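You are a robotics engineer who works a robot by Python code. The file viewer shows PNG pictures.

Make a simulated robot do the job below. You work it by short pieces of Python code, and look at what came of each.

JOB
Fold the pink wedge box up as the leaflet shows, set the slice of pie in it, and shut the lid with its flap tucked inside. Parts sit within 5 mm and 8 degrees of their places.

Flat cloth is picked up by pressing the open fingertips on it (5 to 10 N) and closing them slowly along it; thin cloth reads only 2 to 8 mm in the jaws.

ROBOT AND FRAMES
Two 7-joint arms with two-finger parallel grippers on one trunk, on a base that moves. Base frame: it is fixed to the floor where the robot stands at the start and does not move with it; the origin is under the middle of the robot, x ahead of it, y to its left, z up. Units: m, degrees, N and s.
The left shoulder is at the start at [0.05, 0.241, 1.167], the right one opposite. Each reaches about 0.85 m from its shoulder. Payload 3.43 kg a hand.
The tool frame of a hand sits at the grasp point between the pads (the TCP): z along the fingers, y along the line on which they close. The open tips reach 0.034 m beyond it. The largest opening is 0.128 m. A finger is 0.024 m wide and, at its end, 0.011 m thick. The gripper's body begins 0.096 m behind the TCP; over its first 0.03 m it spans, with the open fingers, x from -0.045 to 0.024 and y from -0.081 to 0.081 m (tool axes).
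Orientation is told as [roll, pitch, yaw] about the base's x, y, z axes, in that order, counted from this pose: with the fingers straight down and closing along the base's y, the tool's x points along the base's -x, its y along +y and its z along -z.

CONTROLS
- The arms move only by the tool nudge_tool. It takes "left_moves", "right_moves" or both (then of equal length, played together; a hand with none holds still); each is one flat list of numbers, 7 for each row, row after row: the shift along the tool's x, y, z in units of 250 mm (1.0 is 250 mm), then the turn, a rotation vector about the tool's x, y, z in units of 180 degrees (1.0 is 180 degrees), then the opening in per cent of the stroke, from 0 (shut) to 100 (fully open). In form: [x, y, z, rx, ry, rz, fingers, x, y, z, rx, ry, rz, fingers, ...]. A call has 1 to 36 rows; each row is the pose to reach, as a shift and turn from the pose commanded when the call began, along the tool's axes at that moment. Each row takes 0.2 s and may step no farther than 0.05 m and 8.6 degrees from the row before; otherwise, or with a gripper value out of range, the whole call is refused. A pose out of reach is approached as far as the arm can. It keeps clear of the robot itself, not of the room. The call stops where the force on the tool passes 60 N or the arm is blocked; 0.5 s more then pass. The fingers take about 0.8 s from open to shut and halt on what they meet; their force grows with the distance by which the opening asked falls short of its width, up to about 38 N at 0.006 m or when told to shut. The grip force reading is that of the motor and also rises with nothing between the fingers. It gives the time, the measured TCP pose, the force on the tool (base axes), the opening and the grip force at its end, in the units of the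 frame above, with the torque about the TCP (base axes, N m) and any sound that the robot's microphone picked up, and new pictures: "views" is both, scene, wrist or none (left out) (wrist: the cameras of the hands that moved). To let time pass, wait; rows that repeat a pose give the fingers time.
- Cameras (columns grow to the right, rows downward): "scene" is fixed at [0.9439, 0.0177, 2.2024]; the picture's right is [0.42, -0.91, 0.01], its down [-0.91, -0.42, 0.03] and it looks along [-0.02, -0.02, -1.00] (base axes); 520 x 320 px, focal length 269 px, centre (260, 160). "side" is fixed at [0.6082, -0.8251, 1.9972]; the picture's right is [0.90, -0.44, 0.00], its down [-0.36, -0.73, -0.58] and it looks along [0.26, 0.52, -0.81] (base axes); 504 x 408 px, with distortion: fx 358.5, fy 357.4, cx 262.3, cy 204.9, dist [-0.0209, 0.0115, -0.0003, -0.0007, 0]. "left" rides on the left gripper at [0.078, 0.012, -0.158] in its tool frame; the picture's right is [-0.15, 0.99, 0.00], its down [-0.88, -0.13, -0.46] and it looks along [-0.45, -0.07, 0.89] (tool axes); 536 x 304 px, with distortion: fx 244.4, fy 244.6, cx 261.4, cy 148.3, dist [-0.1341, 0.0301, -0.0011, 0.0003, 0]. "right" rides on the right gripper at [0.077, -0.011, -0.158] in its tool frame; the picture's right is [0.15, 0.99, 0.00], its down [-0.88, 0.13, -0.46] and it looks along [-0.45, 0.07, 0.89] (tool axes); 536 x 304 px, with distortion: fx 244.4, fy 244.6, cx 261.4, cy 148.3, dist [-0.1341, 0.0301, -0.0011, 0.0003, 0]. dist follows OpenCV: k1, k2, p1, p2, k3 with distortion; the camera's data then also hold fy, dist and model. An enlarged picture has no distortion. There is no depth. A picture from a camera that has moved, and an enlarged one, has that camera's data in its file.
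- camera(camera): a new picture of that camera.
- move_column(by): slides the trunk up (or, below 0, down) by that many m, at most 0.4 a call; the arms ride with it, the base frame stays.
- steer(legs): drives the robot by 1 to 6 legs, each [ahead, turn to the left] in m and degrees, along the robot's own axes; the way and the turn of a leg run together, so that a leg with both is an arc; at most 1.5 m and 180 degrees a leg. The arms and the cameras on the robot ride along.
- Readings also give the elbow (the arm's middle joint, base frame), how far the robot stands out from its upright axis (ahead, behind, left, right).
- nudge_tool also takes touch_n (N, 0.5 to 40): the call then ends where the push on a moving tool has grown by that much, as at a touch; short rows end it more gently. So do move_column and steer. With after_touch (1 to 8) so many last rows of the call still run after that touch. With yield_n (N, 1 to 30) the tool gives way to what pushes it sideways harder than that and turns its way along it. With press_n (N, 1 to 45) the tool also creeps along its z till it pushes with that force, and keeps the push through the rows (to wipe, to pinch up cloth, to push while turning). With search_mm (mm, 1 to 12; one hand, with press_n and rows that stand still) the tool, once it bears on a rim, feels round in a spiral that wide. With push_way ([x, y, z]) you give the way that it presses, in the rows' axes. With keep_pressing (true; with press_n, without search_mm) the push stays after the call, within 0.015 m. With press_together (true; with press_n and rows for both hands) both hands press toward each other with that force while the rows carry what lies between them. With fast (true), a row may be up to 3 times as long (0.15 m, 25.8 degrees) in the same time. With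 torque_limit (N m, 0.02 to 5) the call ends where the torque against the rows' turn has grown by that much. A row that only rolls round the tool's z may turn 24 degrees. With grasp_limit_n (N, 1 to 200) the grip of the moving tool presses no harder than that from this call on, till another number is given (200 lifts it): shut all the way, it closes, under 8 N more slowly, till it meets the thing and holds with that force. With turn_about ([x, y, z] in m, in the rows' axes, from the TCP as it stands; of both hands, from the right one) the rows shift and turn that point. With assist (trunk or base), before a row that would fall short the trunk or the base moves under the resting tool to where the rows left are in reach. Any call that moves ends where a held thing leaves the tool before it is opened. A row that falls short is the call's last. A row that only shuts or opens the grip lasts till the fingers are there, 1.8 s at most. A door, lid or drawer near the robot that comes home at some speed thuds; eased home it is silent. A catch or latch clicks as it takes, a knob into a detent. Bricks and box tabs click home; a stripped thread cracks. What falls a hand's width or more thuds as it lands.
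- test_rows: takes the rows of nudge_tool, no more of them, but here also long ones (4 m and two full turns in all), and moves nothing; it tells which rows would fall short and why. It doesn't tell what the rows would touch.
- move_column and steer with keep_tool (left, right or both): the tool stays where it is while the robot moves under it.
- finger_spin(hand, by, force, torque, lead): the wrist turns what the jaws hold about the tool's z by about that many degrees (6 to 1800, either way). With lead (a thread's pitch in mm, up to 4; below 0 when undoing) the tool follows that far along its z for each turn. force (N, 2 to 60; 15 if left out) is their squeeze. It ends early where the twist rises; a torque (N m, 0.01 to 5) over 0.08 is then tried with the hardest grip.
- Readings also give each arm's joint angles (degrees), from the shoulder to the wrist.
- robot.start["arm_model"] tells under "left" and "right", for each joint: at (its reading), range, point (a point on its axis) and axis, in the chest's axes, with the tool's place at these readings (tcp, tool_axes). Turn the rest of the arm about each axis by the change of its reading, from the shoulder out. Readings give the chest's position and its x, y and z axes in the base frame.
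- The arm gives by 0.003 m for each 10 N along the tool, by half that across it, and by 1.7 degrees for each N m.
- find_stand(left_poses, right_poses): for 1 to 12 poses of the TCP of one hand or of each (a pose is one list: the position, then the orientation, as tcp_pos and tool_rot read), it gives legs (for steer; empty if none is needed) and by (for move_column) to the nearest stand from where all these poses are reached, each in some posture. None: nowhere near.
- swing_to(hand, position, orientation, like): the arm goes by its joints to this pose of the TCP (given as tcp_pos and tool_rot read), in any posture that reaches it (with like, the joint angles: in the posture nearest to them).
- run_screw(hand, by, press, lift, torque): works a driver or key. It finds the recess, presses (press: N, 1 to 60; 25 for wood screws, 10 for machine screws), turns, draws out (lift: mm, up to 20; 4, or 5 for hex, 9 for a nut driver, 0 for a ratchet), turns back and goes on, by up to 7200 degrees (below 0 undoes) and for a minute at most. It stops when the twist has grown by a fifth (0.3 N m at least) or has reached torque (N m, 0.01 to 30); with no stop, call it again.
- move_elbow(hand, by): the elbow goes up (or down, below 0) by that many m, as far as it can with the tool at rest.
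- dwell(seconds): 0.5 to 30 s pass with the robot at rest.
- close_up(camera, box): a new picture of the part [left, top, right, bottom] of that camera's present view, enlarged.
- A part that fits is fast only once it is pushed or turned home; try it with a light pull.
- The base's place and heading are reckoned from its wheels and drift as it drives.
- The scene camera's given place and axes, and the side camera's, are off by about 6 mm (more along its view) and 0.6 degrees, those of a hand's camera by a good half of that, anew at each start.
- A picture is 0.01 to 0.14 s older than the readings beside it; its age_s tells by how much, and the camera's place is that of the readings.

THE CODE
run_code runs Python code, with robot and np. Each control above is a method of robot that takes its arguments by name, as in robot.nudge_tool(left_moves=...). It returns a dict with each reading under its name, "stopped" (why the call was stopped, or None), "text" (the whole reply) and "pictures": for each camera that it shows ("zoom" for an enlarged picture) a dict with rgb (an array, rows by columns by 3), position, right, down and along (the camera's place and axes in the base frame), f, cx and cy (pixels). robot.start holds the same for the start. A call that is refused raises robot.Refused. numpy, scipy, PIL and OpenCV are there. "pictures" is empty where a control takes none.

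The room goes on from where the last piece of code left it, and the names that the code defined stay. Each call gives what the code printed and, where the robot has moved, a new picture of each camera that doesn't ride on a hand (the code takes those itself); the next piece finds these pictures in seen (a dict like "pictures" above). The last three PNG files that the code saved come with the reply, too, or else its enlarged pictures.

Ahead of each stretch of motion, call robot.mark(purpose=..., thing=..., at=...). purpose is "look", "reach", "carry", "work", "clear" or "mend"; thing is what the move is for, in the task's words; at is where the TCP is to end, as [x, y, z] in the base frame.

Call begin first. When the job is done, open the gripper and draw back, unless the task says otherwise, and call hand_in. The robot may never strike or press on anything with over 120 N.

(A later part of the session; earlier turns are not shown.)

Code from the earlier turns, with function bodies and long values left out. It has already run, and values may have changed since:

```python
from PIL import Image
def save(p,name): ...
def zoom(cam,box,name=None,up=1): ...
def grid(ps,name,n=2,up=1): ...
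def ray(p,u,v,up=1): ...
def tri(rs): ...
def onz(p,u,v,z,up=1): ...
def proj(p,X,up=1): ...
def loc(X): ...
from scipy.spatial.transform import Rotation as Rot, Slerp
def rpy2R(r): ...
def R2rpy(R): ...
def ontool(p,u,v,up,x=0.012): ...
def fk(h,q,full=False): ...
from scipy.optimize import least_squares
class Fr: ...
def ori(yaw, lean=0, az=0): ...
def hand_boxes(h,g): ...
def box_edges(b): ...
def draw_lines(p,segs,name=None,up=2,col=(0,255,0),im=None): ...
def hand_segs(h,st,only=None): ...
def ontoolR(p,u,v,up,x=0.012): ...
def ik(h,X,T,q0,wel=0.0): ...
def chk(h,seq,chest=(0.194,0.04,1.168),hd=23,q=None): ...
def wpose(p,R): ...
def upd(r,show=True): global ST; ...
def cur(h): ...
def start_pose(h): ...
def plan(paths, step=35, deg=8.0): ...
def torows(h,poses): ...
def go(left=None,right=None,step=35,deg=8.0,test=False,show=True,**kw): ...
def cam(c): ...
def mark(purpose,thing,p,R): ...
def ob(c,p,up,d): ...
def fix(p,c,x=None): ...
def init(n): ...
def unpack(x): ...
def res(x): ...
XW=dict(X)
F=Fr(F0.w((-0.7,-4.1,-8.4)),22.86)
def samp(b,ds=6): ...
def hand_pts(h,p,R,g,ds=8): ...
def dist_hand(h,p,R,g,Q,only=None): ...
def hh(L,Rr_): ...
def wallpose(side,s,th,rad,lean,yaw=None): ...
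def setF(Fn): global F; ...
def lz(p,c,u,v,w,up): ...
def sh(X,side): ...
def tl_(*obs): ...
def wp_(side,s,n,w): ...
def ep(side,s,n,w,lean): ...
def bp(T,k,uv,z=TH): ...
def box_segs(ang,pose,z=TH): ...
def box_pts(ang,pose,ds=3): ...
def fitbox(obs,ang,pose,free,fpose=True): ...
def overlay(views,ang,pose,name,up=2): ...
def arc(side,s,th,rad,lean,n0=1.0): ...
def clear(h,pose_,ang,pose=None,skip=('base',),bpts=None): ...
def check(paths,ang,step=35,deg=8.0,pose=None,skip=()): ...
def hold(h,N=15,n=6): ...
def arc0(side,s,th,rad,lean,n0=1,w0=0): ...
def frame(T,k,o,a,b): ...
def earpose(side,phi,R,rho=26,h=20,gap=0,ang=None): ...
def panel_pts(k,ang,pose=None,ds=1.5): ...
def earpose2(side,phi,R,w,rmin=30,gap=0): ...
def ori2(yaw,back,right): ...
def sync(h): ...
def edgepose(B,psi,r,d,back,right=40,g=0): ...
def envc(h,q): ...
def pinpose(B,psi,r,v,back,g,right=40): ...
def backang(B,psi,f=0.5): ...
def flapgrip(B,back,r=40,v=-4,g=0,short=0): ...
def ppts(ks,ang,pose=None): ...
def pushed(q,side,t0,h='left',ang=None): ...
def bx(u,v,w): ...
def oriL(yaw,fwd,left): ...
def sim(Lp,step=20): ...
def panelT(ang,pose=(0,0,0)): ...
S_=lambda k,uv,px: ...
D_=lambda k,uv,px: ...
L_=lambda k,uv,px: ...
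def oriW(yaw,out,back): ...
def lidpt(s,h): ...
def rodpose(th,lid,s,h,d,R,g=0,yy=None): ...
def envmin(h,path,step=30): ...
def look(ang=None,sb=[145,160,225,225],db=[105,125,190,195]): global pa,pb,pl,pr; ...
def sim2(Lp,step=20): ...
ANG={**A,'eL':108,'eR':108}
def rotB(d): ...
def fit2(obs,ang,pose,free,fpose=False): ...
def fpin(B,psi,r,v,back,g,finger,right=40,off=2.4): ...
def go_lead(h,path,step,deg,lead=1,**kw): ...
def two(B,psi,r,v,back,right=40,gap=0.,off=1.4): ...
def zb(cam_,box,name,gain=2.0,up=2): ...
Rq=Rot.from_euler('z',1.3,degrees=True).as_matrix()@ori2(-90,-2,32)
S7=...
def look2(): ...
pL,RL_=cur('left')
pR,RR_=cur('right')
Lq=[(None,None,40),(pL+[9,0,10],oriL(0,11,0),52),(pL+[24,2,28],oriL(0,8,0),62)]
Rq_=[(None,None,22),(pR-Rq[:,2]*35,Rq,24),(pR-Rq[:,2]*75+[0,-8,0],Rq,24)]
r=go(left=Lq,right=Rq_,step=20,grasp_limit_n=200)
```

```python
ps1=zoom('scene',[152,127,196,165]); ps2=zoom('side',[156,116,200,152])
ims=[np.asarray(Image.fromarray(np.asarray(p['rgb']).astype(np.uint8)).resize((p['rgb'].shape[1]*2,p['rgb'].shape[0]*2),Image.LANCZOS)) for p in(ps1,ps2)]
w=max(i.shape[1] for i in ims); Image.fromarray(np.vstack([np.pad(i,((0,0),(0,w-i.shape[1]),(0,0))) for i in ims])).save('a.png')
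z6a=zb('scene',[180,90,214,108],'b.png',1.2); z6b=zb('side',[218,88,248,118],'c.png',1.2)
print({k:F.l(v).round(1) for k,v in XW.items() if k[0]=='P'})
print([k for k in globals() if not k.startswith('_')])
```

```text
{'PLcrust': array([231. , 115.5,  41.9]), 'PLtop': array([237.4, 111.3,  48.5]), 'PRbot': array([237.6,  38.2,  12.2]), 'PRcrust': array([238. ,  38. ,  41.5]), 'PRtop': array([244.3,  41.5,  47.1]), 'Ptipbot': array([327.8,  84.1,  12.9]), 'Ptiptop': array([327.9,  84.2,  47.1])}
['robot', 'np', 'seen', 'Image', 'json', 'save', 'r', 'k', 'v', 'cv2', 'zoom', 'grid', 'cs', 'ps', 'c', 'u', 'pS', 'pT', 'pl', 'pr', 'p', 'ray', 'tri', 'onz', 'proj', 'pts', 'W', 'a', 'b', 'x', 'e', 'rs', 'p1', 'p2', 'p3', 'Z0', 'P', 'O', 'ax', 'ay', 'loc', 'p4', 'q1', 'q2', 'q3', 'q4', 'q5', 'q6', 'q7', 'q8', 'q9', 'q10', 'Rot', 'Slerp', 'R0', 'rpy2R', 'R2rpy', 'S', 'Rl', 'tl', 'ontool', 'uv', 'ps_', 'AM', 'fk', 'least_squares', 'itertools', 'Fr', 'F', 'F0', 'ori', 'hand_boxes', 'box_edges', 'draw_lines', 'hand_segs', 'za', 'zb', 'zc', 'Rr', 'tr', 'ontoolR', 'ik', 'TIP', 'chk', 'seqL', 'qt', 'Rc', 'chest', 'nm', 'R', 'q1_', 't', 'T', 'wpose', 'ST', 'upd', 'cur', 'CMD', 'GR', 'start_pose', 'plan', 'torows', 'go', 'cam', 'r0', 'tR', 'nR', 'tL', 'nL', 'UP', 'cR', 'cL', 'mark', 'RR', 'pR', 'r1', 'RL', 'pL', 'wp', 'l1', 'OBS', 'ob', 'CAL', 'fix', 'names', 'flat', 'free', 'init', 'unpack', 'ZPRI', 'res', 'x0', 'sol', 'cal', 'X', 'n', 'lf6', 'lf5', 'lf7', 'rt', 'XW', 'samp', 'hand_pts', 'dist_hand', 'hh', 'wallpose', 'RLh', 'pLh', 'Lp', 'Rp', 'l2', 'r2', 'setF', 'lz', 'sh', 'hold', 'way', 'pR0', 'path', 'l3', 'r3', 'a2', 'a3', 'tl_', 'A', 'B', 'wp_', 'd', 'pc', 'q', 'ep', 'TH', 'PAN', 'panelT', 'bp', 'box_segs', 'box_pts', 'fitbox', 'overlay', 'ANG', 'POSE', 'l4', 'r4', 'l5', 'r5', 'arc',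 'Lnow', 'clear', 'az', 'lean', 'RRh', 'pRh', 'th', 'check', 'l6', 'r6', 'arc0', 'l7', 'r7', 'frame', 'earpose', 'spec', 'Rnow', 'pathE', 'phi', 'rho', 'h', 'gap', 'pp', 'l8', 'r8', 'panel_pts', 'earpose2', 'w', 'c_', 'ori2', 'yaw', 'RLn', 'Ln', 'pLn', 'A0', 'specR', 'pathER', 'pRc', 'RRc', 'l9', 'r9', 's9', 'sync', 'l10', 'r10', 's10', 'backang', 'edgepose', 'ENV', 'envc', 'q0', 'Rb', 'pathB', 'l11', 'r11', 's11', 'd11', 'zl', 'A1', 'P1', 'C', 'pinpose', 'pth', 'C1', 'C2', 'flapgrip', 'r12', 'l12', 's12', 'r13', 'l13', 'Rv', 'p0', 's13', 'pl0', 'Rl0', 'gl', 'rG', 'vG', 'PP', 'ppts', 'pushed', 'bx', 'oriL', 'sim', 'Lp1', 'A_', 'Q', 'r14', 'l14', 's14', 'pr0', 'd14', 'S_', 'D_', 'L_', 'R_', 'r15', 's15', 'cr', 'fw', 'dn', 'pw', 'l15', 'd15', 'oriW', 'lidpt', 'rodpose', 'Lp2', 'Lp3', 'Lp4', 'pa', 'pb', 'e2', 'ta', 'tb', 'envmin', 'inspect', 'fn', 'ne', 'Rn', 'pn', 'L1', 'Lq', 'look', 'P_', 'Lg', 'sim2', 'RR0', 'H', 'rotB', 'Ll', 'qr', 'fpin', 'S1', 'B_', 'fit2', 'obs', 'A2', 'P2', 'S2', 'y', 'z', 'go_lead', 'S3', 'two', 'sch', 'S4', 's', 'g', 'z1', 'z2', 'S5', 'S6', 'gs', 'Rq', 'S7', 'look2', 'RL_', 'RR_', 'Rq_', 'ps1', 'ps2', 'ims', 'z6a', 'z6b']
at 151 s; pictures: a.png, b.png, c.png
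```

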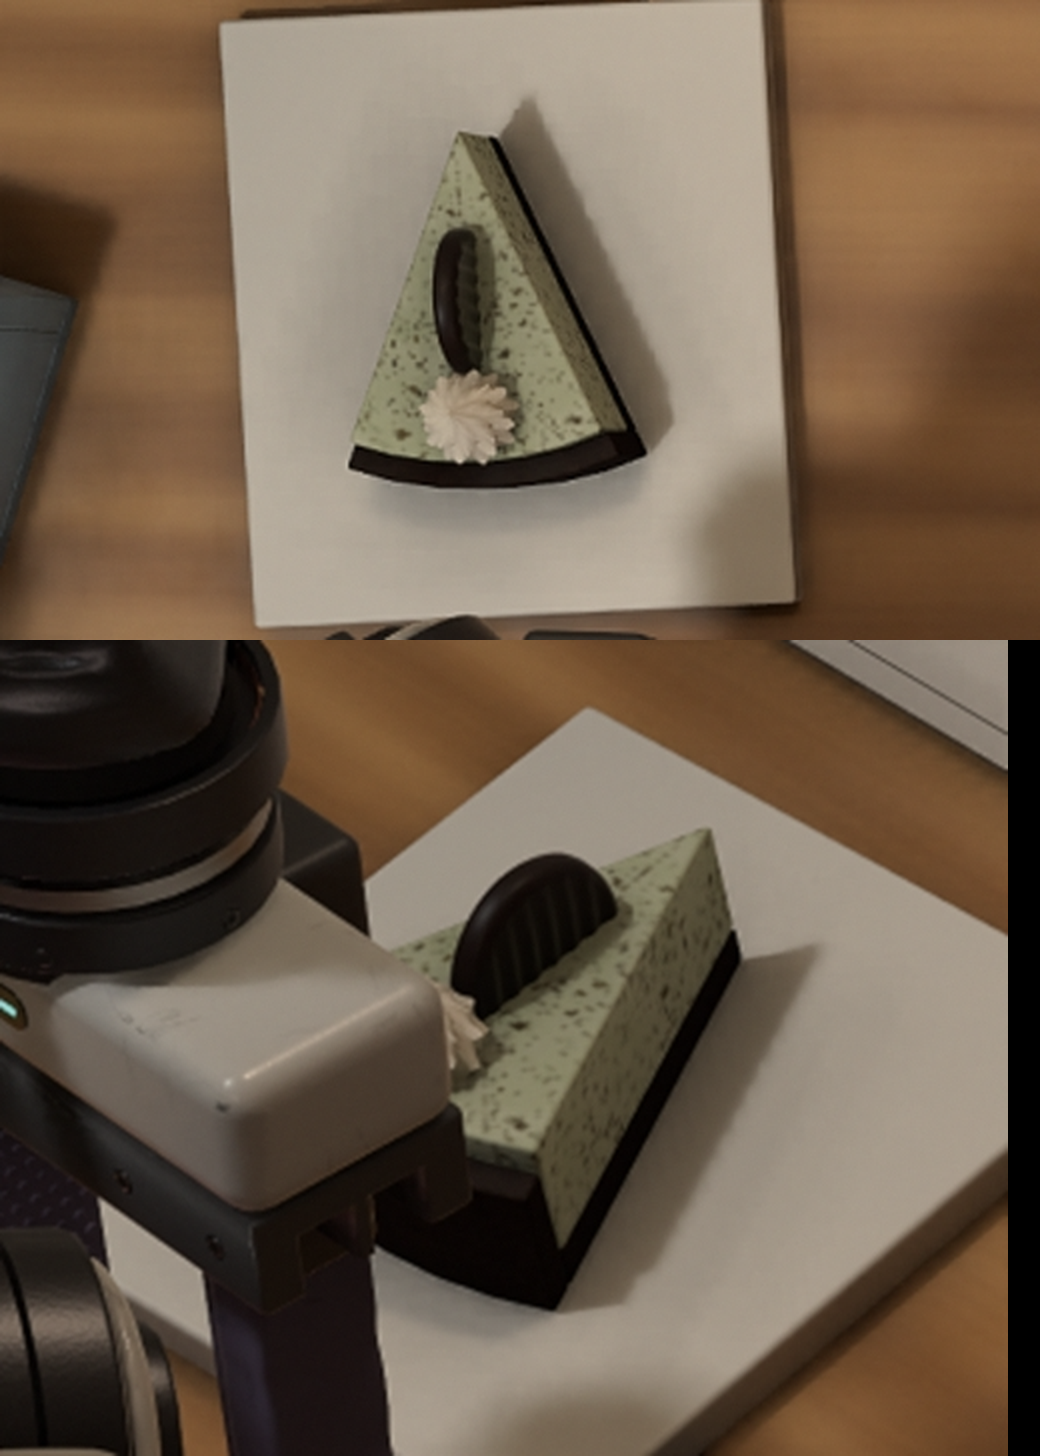

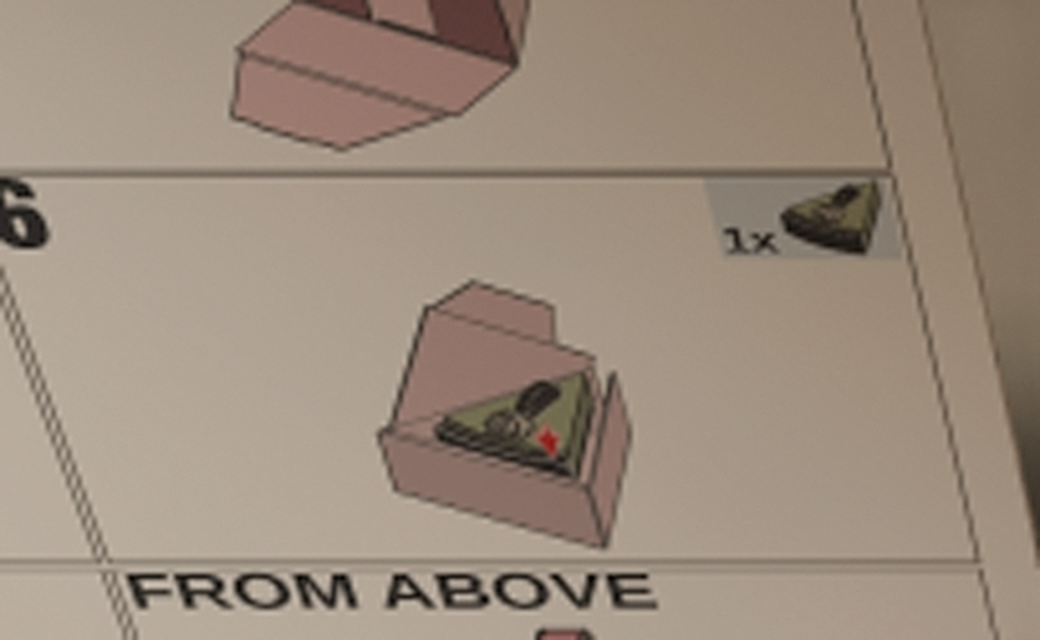

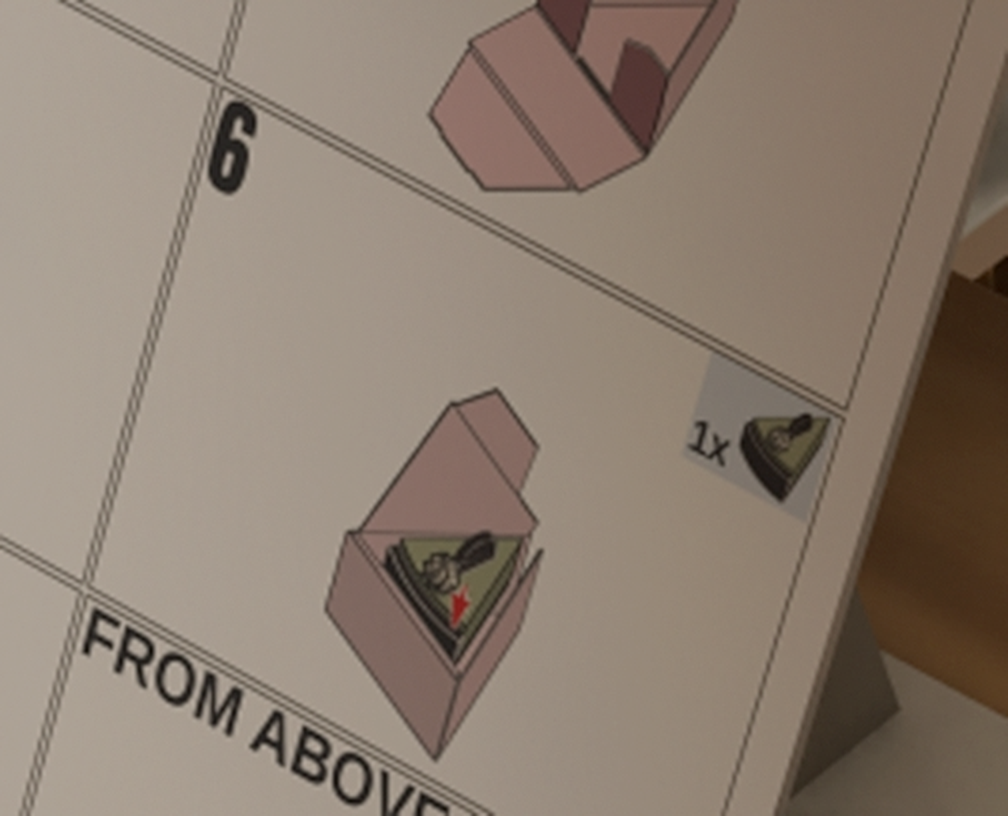

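```python
def stack(cam_,box,n=4):
    return np.mean([np.asarray(zoom(cam_,box)['rgb']).astype(float) for _ in range(n)],0)
def crop_up(a,x0,y0,x1,y1,k,name,gam=1.3,gridstep=100):
    c=a[y0:y1,x0:x1]; c=(255*(c/c.max())**(1/gam)).astype(np.uint8)
    im=Image.fromarray(c).resize((c.shape[1]*k,c.shape[0]*k),Image.BICUBIC); im.save(name)
a6=stack('scene',[180,90,214,108],2); b6=stack('side',[218,88,248,118],2)
crop_up(a6,180,130,325,280,8,'b.png'); crop_up(b6,150,188,285,388,7,'c.png')
```

```text
at 151 s; pictures: b.png, c.png
```

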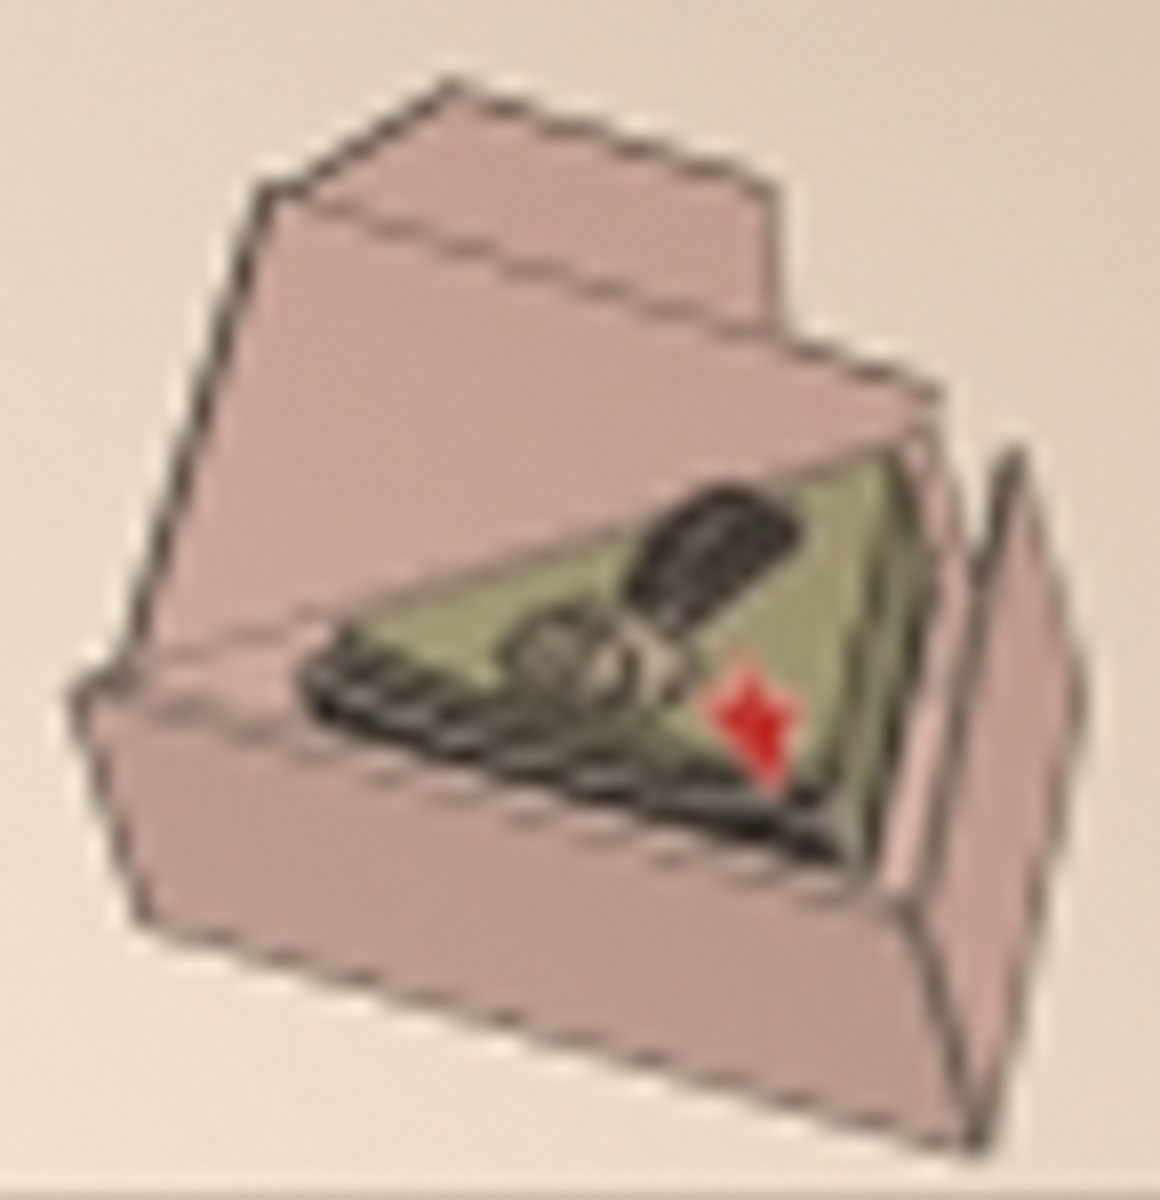

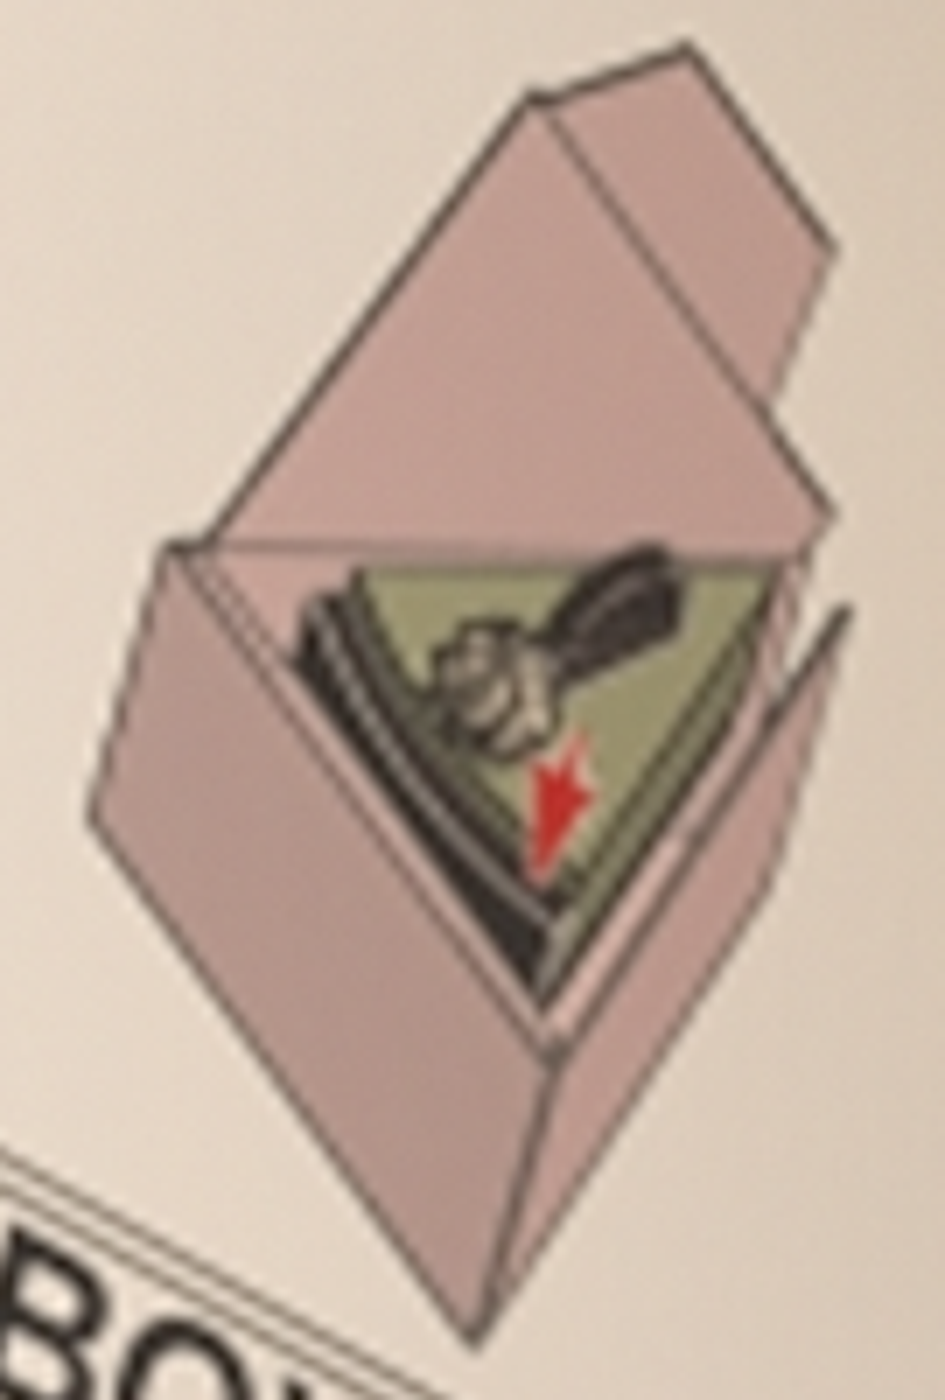

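```python
Tn=panelT({'R':90,'L':90,'B':90,'strip':90,'in':90,'eL':113,'eR':113},(0,0,0))
BP=[bp(Tn,'B',(0,62),0),bp(Tn,'B',(0,-62),0),bp(Tn,'B',(-64.7,62),0),bp(Tn,'B',(-64.7,-62),0),bp(Tn,'R',(154.4,-64.7),1),bp(Tn,'R',(130,-7),0),bp(Tn,'lid',(113,195),1),bp(Tn,'lid',(160.2,72.4),1),bp(Tn,'flap',(146.2,192.1),1),bp(Tn,'flap',(168.9,134.4),1)]
IM={'side':([(88,818),(474,1348),(167,545),(555,1075),(848,605),(770,895),(531,92),(835,517),(688,44),(836,251)],{'Ltop':(356,570),'tip':(782,565),'Lcr':(316,603),'Rcr':(558,920),'Rbot':(543,1012)}),
'scene':([(143,922),(982,1155),(72,695),(908,905),(1015,450),(1085,690),(268,187),(940,392),(452,86),(770,188)],{'Ltop':(342,630),'tip':(890,450),'Rtop':(832,778),'Lcr':(310,662)})}
PM={'Ltop':(13.6,34.5,35),'Rtop':(13.6,-34.5,35),'tip':(100.5,0,35),'Lcr':(7.6,38.6,29.5),'Rcr':(7.6,-38.6,29.5),'Rbot':(7.6,-38.6,0)}
for k,(px,pp_) in IM.items():
    X=np.c_[np.array(BP),np.ones(len(BP))]; px=np.array(px,float)
    for mode in('affine','proj'):
        M=np.linalg.lstsq(X,px,rcond=None)[0]
        pj=lambda m,X:(X@m[:8].reshape(4,2))/(1+(X[:,:3]@m[8:])[:,None]*1e-4)
        m=np.r_[M.ravel(),0,0,0]
        if mode=='proj': m=least_squares(lambda m:(pj(m,X)-px).ravel(),m).x
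        print(k,mode,'res',np.abs(pj(m,X)-px).max().round(1),end=' ')
        Y=np.array([PM[j] for j in pp_]); y=np.array([pp_[j] for j in pp_],float)
        s=least_squares(lambda t:(pj(m,np.c_[Y+[t[0],0,t[1]],np.ones(len(Y))])-y).ravel(),[15,20]); print('u_back,lift',s.x.round(1),np.abs(s.fun).max().round(1))
```

```text
side affine res 8.1 u_back,lift [12.7 40.1] 31.7
side proj res 10.2 u_back,lift [13.  40.7] 29.9
scene affine res 13.2 u_back,lift [12.7 35.8] 17.8
scene proj res 8.7 u_back,lift [13.3 35.4] 24.3
at 151 s; pictures: none, as the robot has not moved
```

```python
for k,(px,pp_) in IM.items():
    X=np.c_[np.array(BP),np.ones(len(BP))]; px=np.array(px,float)
    m=np.r_[np.linalg.lstsq(X,px,rcond=None)[0].ravel(),0,0,0]; print(m[:8].reshape(4,2).round(2).tolist())
    Y=np.array([PM[j] for j in pp_]); y=np.array([pp_[j] for j in pp_],float)
    s=least_squares(lambda t:(pj(m,np.c_[Y+[t[0],0,t[1]],np.ones(len(Y))])-y).ravel(),[15,20]); print(s.x.round(1),dict(zip(pp_,s.fun.reshape(-1,2).round().tolist())))
    s=least_squares(lambda t:(pj(m,np.c_[Y*[t[2],t[3],1]+[t[0],0,t[1]],np.ones(len(Y))])-y).ravel(),[15,20,1,1]); print(s.x.round(2),dict(zip(pp_,s.fun.reshape(-1,2).round().tolist())))
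for nm,a,b in [('Rbot',(647,452),(556,1310)),('tiptop',(459,131),(709,828)),('tipbot',(497,137),(741,960)),('Rtop',(600,431),(535,1152)),('Rcr',(613,452),(525,1199))]:
    print(nm,tl_((ps1,'scene',*a,2),(ps2,'side',b[0],b[1]-640,2)))
print(lz(ps1,'scene',348,467,41.5,2),lz(ps1,'scene',352,441,47,2),lz(ps1,'scene',485,488,41.5,2))
```

```text
[[3.59, -1.75], [-3.12, -4.28], [1.25, -4.39], [282.03, 1090.26]]
[12.7 40.1] {'Ltop': [7.0, -3.0], 'tip': [1.0, -3.0], 'Lcr': [5.0, -19.0], 'Rcr': [5.0, -6.0], 'Rbot': [-17.0, 32.0]}
[12.98 40.1   0.99  0.97] {'Ltop': [11.0, 1.0], 'tip': [-2.0, -2.0], 'Lcr': [10.0, -14.0], 'Rcr': [1.0, -11.0], 'Rbot': [-20.0, 26.0]}
[[3.67, -2.77], [-6.76, -1.8], [-1.11, -3.85], [565.23, 1043.66]]
[12.7 35.8] {'Ltop': [8.0, 6.0], 'tip': [12.0, 7.0], 'Rtop': [-16.0, -18.0], 'Lcr': [-4.0, 4.0]}
[13.99 35.27  0.98  1.04] {'Ltop': [3.0, 3.0], 'tip': [9.0, 12.0], 'Rtop': [-2.0, -16.0], 'Lcr': [-9.0, 1.0]}
Rbot (array([238.4685,  38.6865,  11.9835]), array([0.2, 0.2]))
tiptop (array([329.3528,  84.3224,  47.172 ]), array([0.3, 0.3]))
tipbot (array([329.8137,  84.5076,  11.3805]), array([0.3, 0.3]))
Rtop (array([244.9165,  42.2109,  47.6673]), array([0.1, 0.1]))
Rcr (array([238.8842,  40.3169,  40.8411]), array([0.1, 0.1]))
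[232.4593 116.0935  41.5   ] [240.0622 113.2003  47.    ] [227.458   76.7403  41.5   ]
at 151 s; pictures: none, as the robot has not moved
```

```python
PB=np.array([227.9,76.8,0]); ph=np.radians(4.4); pu=np.array([np.cos(ph),np.sin(ph),0]); pv=np.array([-np.sin(ph),np.cos(ph),0])
def pie_l(X): d=np.array(X)-PB; return np.array([d@pu,d@pv,d[2]]).round(1)
def on_plane(p,c,u,v,up,X0,N):
    o,d=ray(fix(p,c),u,v,up); o_=F.l(o); d_=F.R.T@np.array(d); return o_+d_*((np.array(X0)-o_)@N)/(d_@N)
print('base',[pie_l(lz(ps2,'side',u,v-640,47.3,2)) for u,v in[(616,918),(550,970),(492,1015)]],[pie_l(lz(ps1,'scene',u,v,47.3,2)) for u,v in[(477,232),(486,300),(489,360)]])
print('rim',[pie_l(on_plane(ps2,'side',u,v-640,2,PB+pv*3,pv)) for u,v in[(590,865),(555,852),(510,868),(470,912),(452,965)]])
print('left sil',[pie_l(lz(ps1,'scene',433,297,w,2)) for w in(60,64,68)])
ANG.update(R=92.8,L=92.8,lid=-2,flap=1)
Rg=Rot.from_euler('z',4.4,degrees=True).as_matrix()@oriL(0,-22,0)
G=PB+pu*52+[0,0,51]
Lq=[([165,20,65],oriL(1,1,0),55),([215,55,100],oriL(3,-11,0),45),(G-Rg[:,2]*38+[4,0,0],Rg,34)]
Rw=ori(0,35,-90)
Rq_=[([-12,-80,110],ori2(-65,0,33),26),([0,-115,125],ori2(-32,0,34),28),([10,-140,135],Rw,30)]
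go(left=Lq,right=Rq_,test=True); go(left=Lq+[(G,Rg,30)],test=True)
check({'left':Lq,'right':Rq_},ANG); print(envmin('left',Lq),envmin('right',Rq_))
```

```text
base [array([71.5, -3. , 47.3]), array([53.1, -2.7, 47.3]), array([37.2, -2.3, 47.3])] [array([72.9, -4. , 47.3]), array([53.3, -5.4, 47.3]), array([36.1, -5.2, 47.3])]
rim [array([73. ,  3. , 56.9]), array([65.6,  3. , 65.8]), array([54.1,  3. , 70.1]), array([42.3,  3. , 67.5]), array([34.9,  3. , 59.2])]
left sil [array([54.4,  5.6, 60. ]), array([54.2,  4.3, 64. ]), array([54.1,  3.1, 68. ])]
14 rows: every row is in reach
9 rows: every row is in reach
0 ('left', (27.0, 'tipm', 'R')) ('right', (23.3, 'tipm', 'B')) (80.6, 'body', 'body')
1 ('left', (32.3, 'tipm', 'R')) ('right', (30.2, 'tipm', 'B')) (90.9, 'body', 'body')
2 ('left', (40.0, 'tipm', 'R')) ('right', (38.8, 'tipm', 'B')) (102.2, 'body', 'body')
3 ('left', (48.6, 'tipm', 'lid')) ('right', (47.7, 'tipm', 'B')) (114.2, 'body', 'body')
4 ('left', (56.9, 'tipm', 'lid')) ('right', (54.0, 'tipm', 'B')) (124.5, 'body', 'body')
5 ('left', (67.1, 'tipm', 'lid')) ('right', (60.3, 'tipm', 'B')) (134.8, 'body', 'body')
6 ('left', (78.3, 'tipm', 'lid')) ('right', (66.8, 'tipm', 'B')) (144.8, 'body', 'body')
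7 ('left', (84.9, 'cam', 'flap')) ('right', (74.0, 'tipm', 'B')) (154.2, 'body', 'body')
8 ('left', (87.9, 'cam', 'flap')) ('right', (81.6, 'tipm', 'B')) (163.9, 'body', 'body')
9 ('left', (82.6, 'cam', 'flap')) ('right', (87.0, 'tipp', 'B')) (170.3, 'body', 'body')
10 ('left', (78.2, 'cam', 'flap')) ('right', (91.3, 'tipp', 'B')) (178.1, 'body', 'body')
11 ('left', (75.0, 'cam', 'flap')) ('right', (95.8, 'tipp', 'B')) (187.6, 'body', 'body')
12 ('left', (73.2, 'cam', 'flap')) ('right', (100.4, 'tipp', 'B')) (198.7, 'body', 'body')
13 ('left', (73.2, 'cam', 'flap')) ('right', (104.8, 'tipp', 'B')) (207.1, 'tipp', 'cam')
{'counter': (140.3, 'finm'), 'table': (220.3, 'tipp'), 'tray': (103.4, 'tipp'), 'pie': (33.6, 'tipp')} {'counter': (46.5, 'tipm'), 'table': (97.3, 'tipm'), 'tray': (315.5, 'tipp'), 'pie': (212.9, 'tipp')}
at 151 s; pictures: scene, side
```

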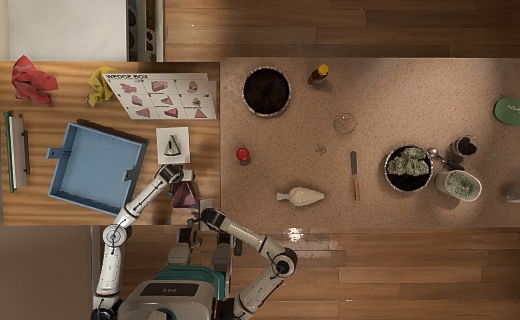

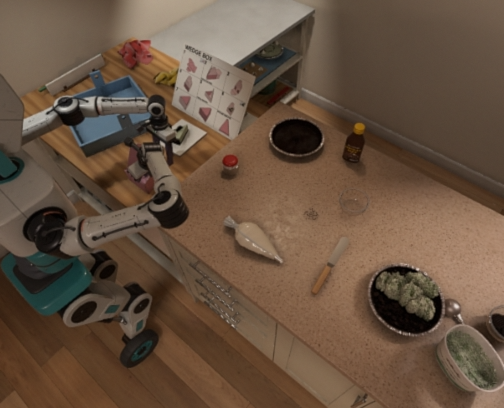

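```python
mark('reach','slice of pie',Lq[-1][0],Rg)
r=go(left=Lq,right=Rq_)
pl=cam('left'); zl=zoom('left',[195,85,325,200],'b.png',2); z=zoom('side',[152,100,205,152],'a.png',2)
def pie_segs(PB=PB,ph=ph,w0=12):
    u_=np.array([np.cos(ph),np.sin(ph),0]); v_=np.array([-np.sin(ph),np.cos(ph),0]); P=lambda a,b,c:np.array([PB[0],PB[1],w0])+u_*a+v_*b+[0,0,c]
    return {'tip':P(101.7,0,35.2),'Lt':P(14.5,35.6,35.2),'Rt':P(14.5,-35.6,35.2),'Lc':P(7.7,38.8,29),'Rc':P(7.7,-38.8,29),'ck':P(54,0,58),'ckr':P(34,0,40),'ckf':P(74,0,40)}
for k,X in pie_segs().items(): print(k,proj(fix(zl,'left'),F.w(X),2).round())
grid([pl],'c.png',1,2)
```

```text
t 154.5 stopped: None ["left joints allow a turn about the tool's z of: [220.0, -120.0]", "right joints allow a turn about the tool's z of: [330.0, -40.0]"]
  left tip [271.2  77.7  86. ] z [ 0.372  0.03  -0.928] F [-0.6  0.1  0.2] g 33.8 gf 0.0 q [96, 8, -100, 50, 84, -72, 48]
  right tip [  10.2 -140.2  135.3] z [ 0.003  0.575 -0.818] F [-0.  -0.5 -0.1] g 30.5 gf 0.1 q [99, 58, -95, 108, -61, 65, -136]
tip [559. 291.]
Lt [709. -98.]
Rt [285. -34.]
Lc [ 721. -158.]
Rc [258. -88.]
ck [534. 201.]
ckr [513.  48.]
ckf [543. 213.]
at 154 s; pictures: scene, side, b.png, a.png, c.png
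```

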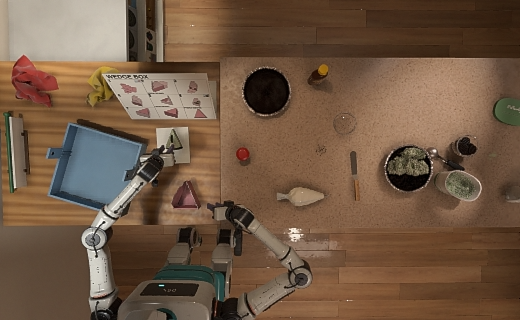

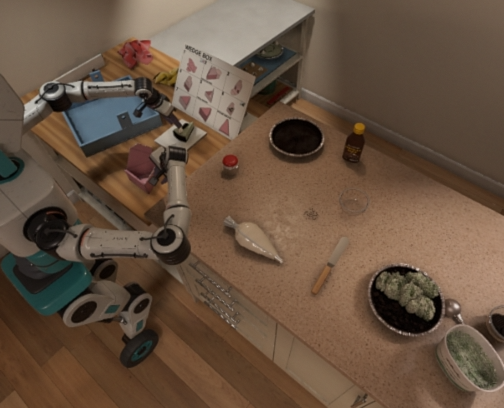

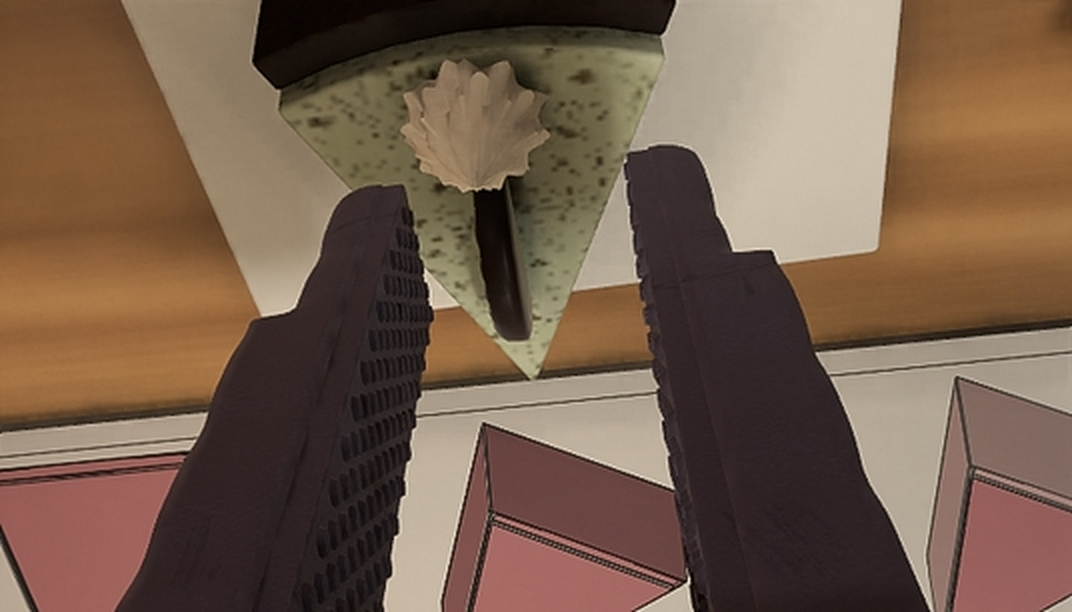

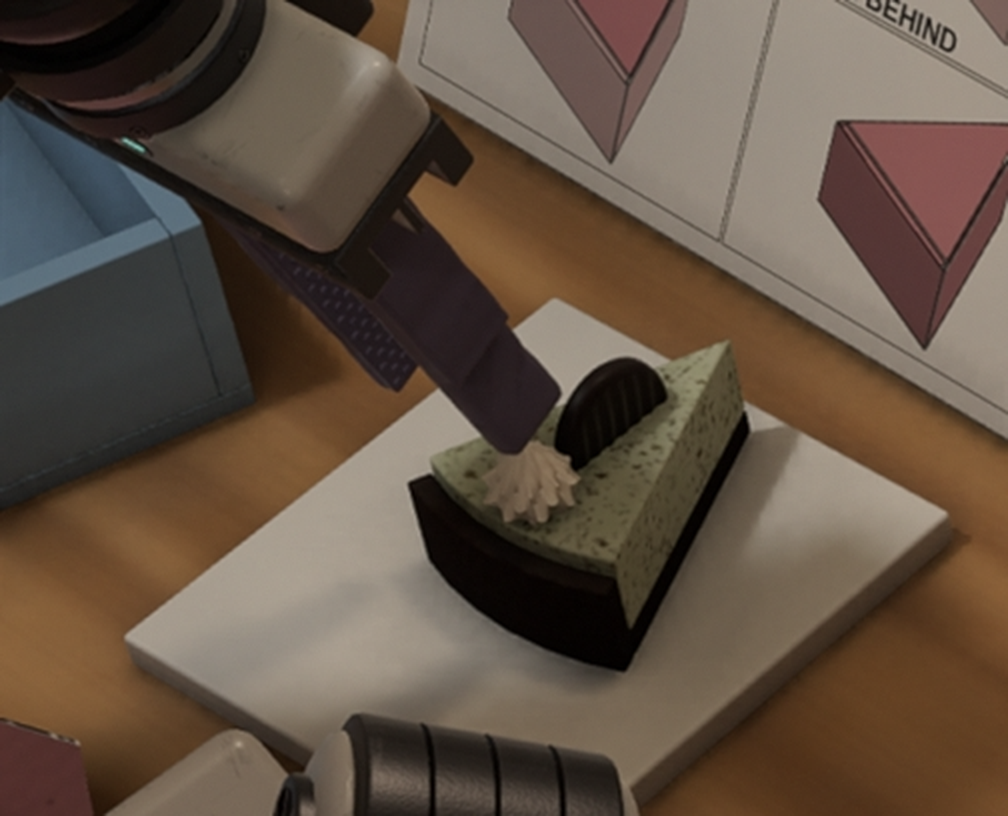

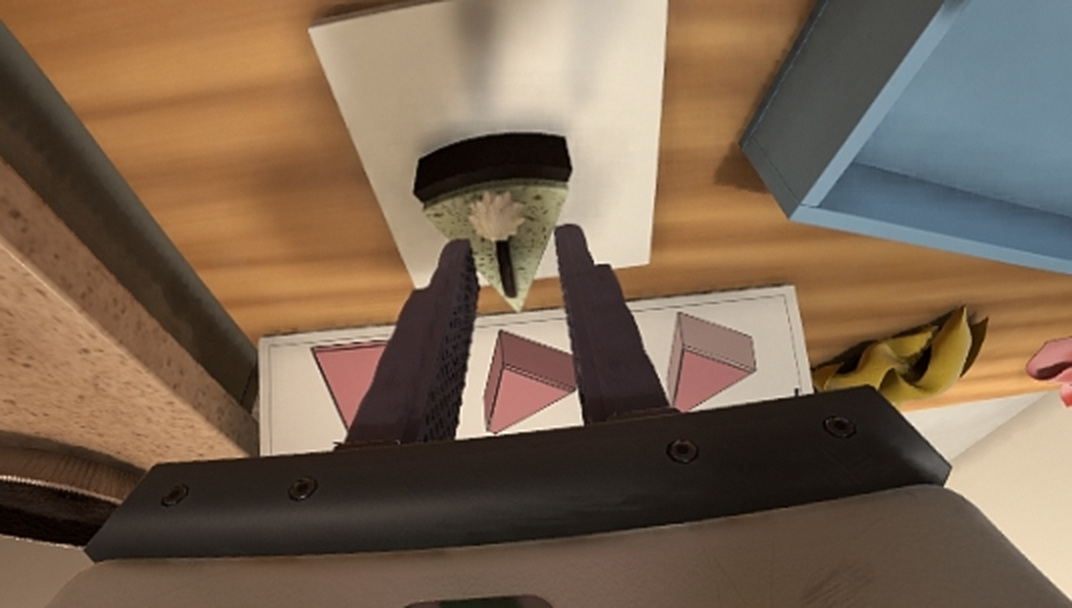

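```python
for k,X in pie_segs().items(): print(k,proj(fix(pl,'left'),F.w(X),2).round())
p,R=cur('left')
for sx,sy in[(12,-17),(12,17),(-12,-17),(-12,17)]: print(sx,sy,proj(fix(pl,'left'),F.w(p+R@[sx,sy,-2.5]),2).round(),proj(fix(z,'side'),F.w(p+R@[sx,sy,-2.5]),2).round())
pa=zoom('scene',[162,175,212,213],'a.png',2); pb=zoom('side',[118,140,178,196],'b.png',2); pr=cam('right'); grid([pr],'c.png',1,2)
```

```text
tip [529. 279.]
Lt [585. 133.]
Rt [426. 157.]
Lc [590. 112.]
Rc [416. 138.]
ck [520. 245.]
ckr [512. 187.]
ckf [523. 250.]
12 -17 [467. 234.] [491. 451.]
12 17 [549. 222.] [402. 401.]
-12 -17 [478. 285.] [541. 382.]
-12 17 [556. 275.] [452. 333.]
at 154 s; pictures: a.png, b.png, c.png
```

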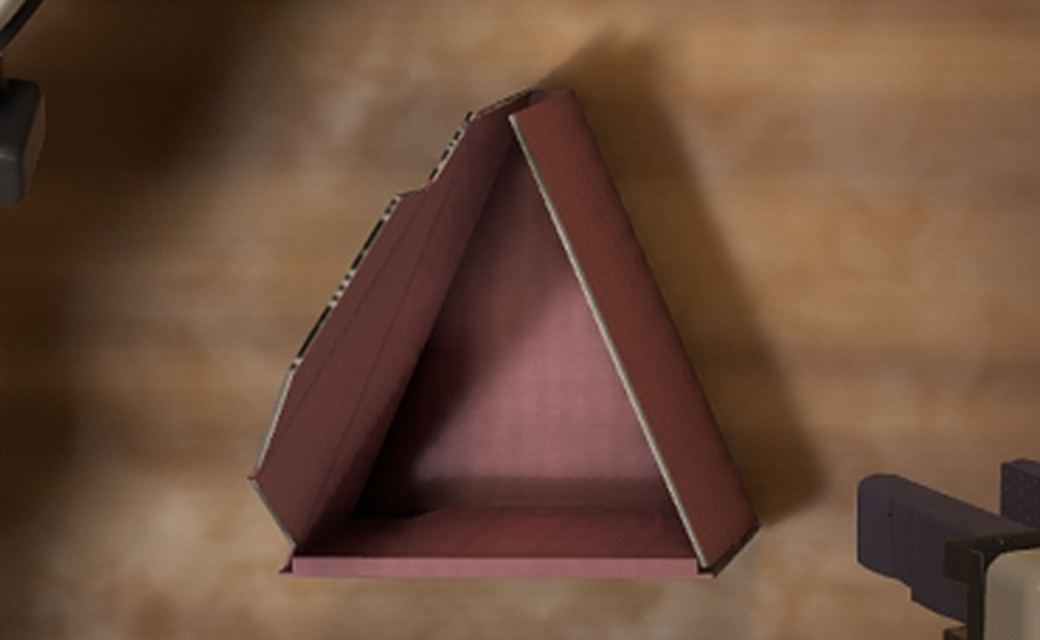

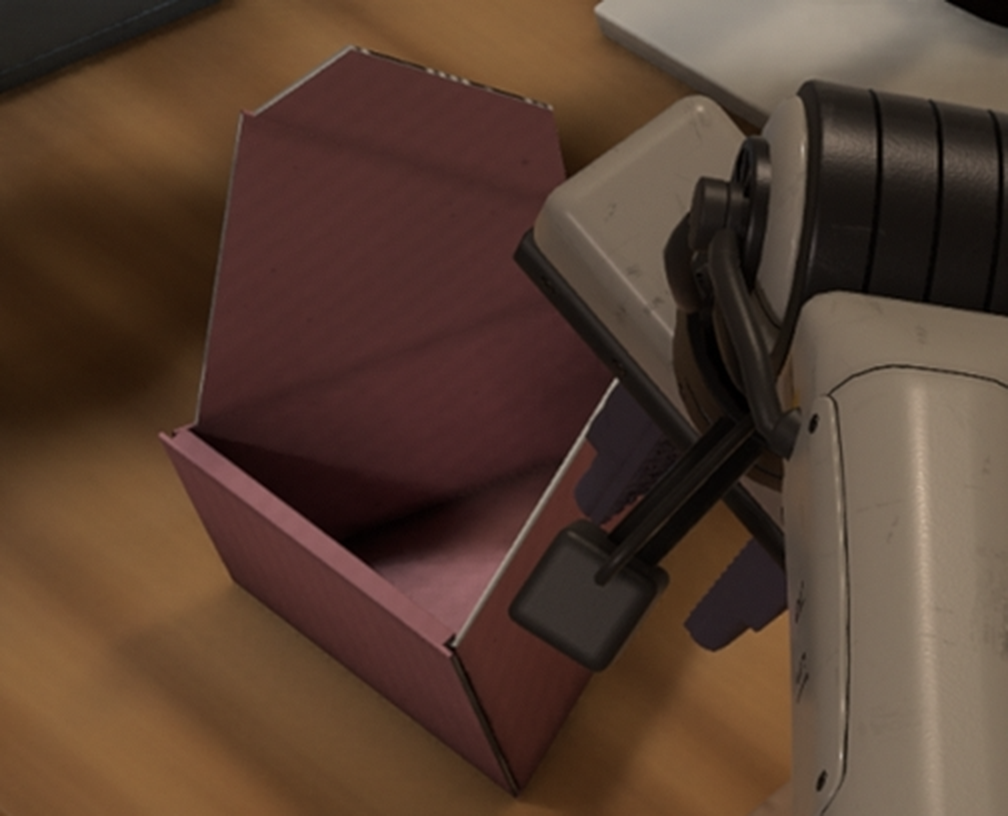

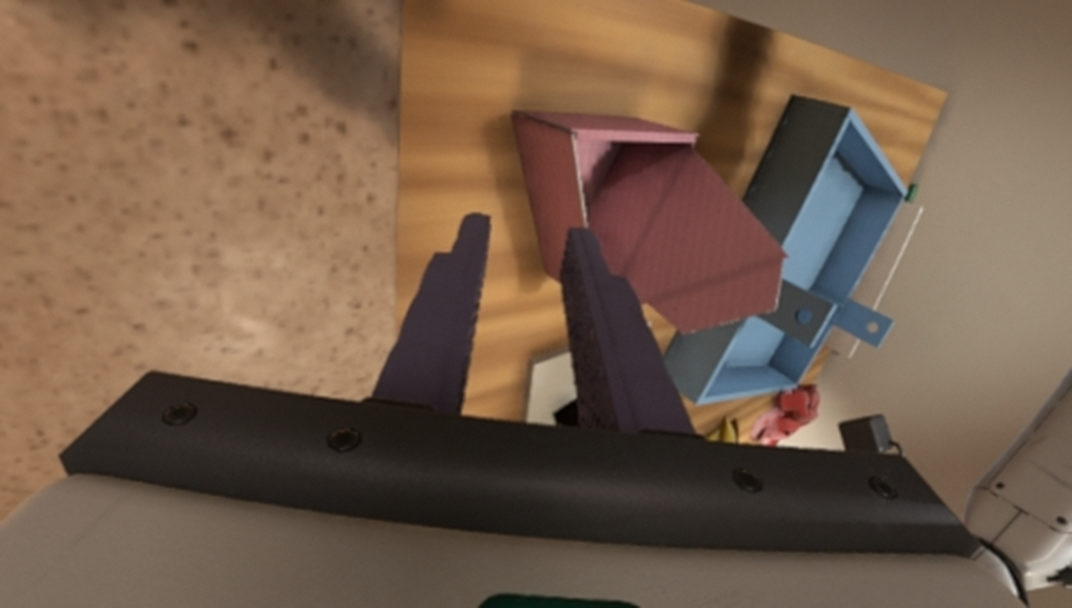

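```python
ps3=zoom('scene',[152,127,196,165]); ps4=zoom('side',[156,116,200,152])
grid([ps1,ps3],'a.png',1,2); grid([ps2,ps4],'b.png',1,2)
for k,X in pie_segs().items(): print(k,proj(fix(z,'side'),F.w(X),2).round(),proj(fix(ps3,'scene'),F.w(X),2).round())
print(r['text'])
```

```text
tip [638. 381.] [457. 132.]
Lt [335. 502.] [351. 442.]
Rt [517. 606.] [600. 430.]
Lc [314. 527.] [349. 466.]
Rc [513. 641.] [619. 453.]
ck [508. 414.] [442. 296.]
ckr [470. 502.] [466. 368.]
ckf [569. 422.] [458. 228.]
time: 154.5
left_tcp_pos: [0.7854, 0.3907, 0.9611]
left_tool_rot: [0.0, -21.9, 27.4]
left_force: [-0.6, -0.1, 0.2]
left_moment: [-0.01, 0.02, -0.01]
left_width: 0.0338
left_finger_force: 0.0
left_joint angles: [95.8, 8.4, -100.1, 49.8, 84.3, -71.7, 48.1]
left_elbow: [0.4153, 0.4248, 1.1928]
right_tcp_pos: [0.6483, 0.0763, 1.0067]
right_tool_rot: [35.1, -0.4, 23.1]
right_force: [0.2, -0.5, -0.1]
right_moment: [0.0, 0.01, -0.02]
right_width: 0.0305
right_finger_force: 0.1
right_joint angles: [99.0, 58.5, -94.9, 108.4, -60.8, 64.9, -135.5]
right_elbow: [0.5919, -0.3303, 1.1938]
left joints allow a turn about the tool's z of: [220.0, -120.0]
right joints allow a turn about the tool's z of: [330.0, -40.0]
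trunk travel left (down, up): [-0.337, 0.064]
robot x, y, heading: [0.1929, 0.0377, 23.2]
stands out: [0.711, 0.28, 0.335, 0.559]
chest position: [0.1905, 0.037, 1.1662]
chest axes: [[0.9205, 0.3907, 0.0], [-0.3907, 0.9205, 0.0001], [0.0, -0.0001, 1.0]]
at 154 s; pictures: a.png, b.png
```

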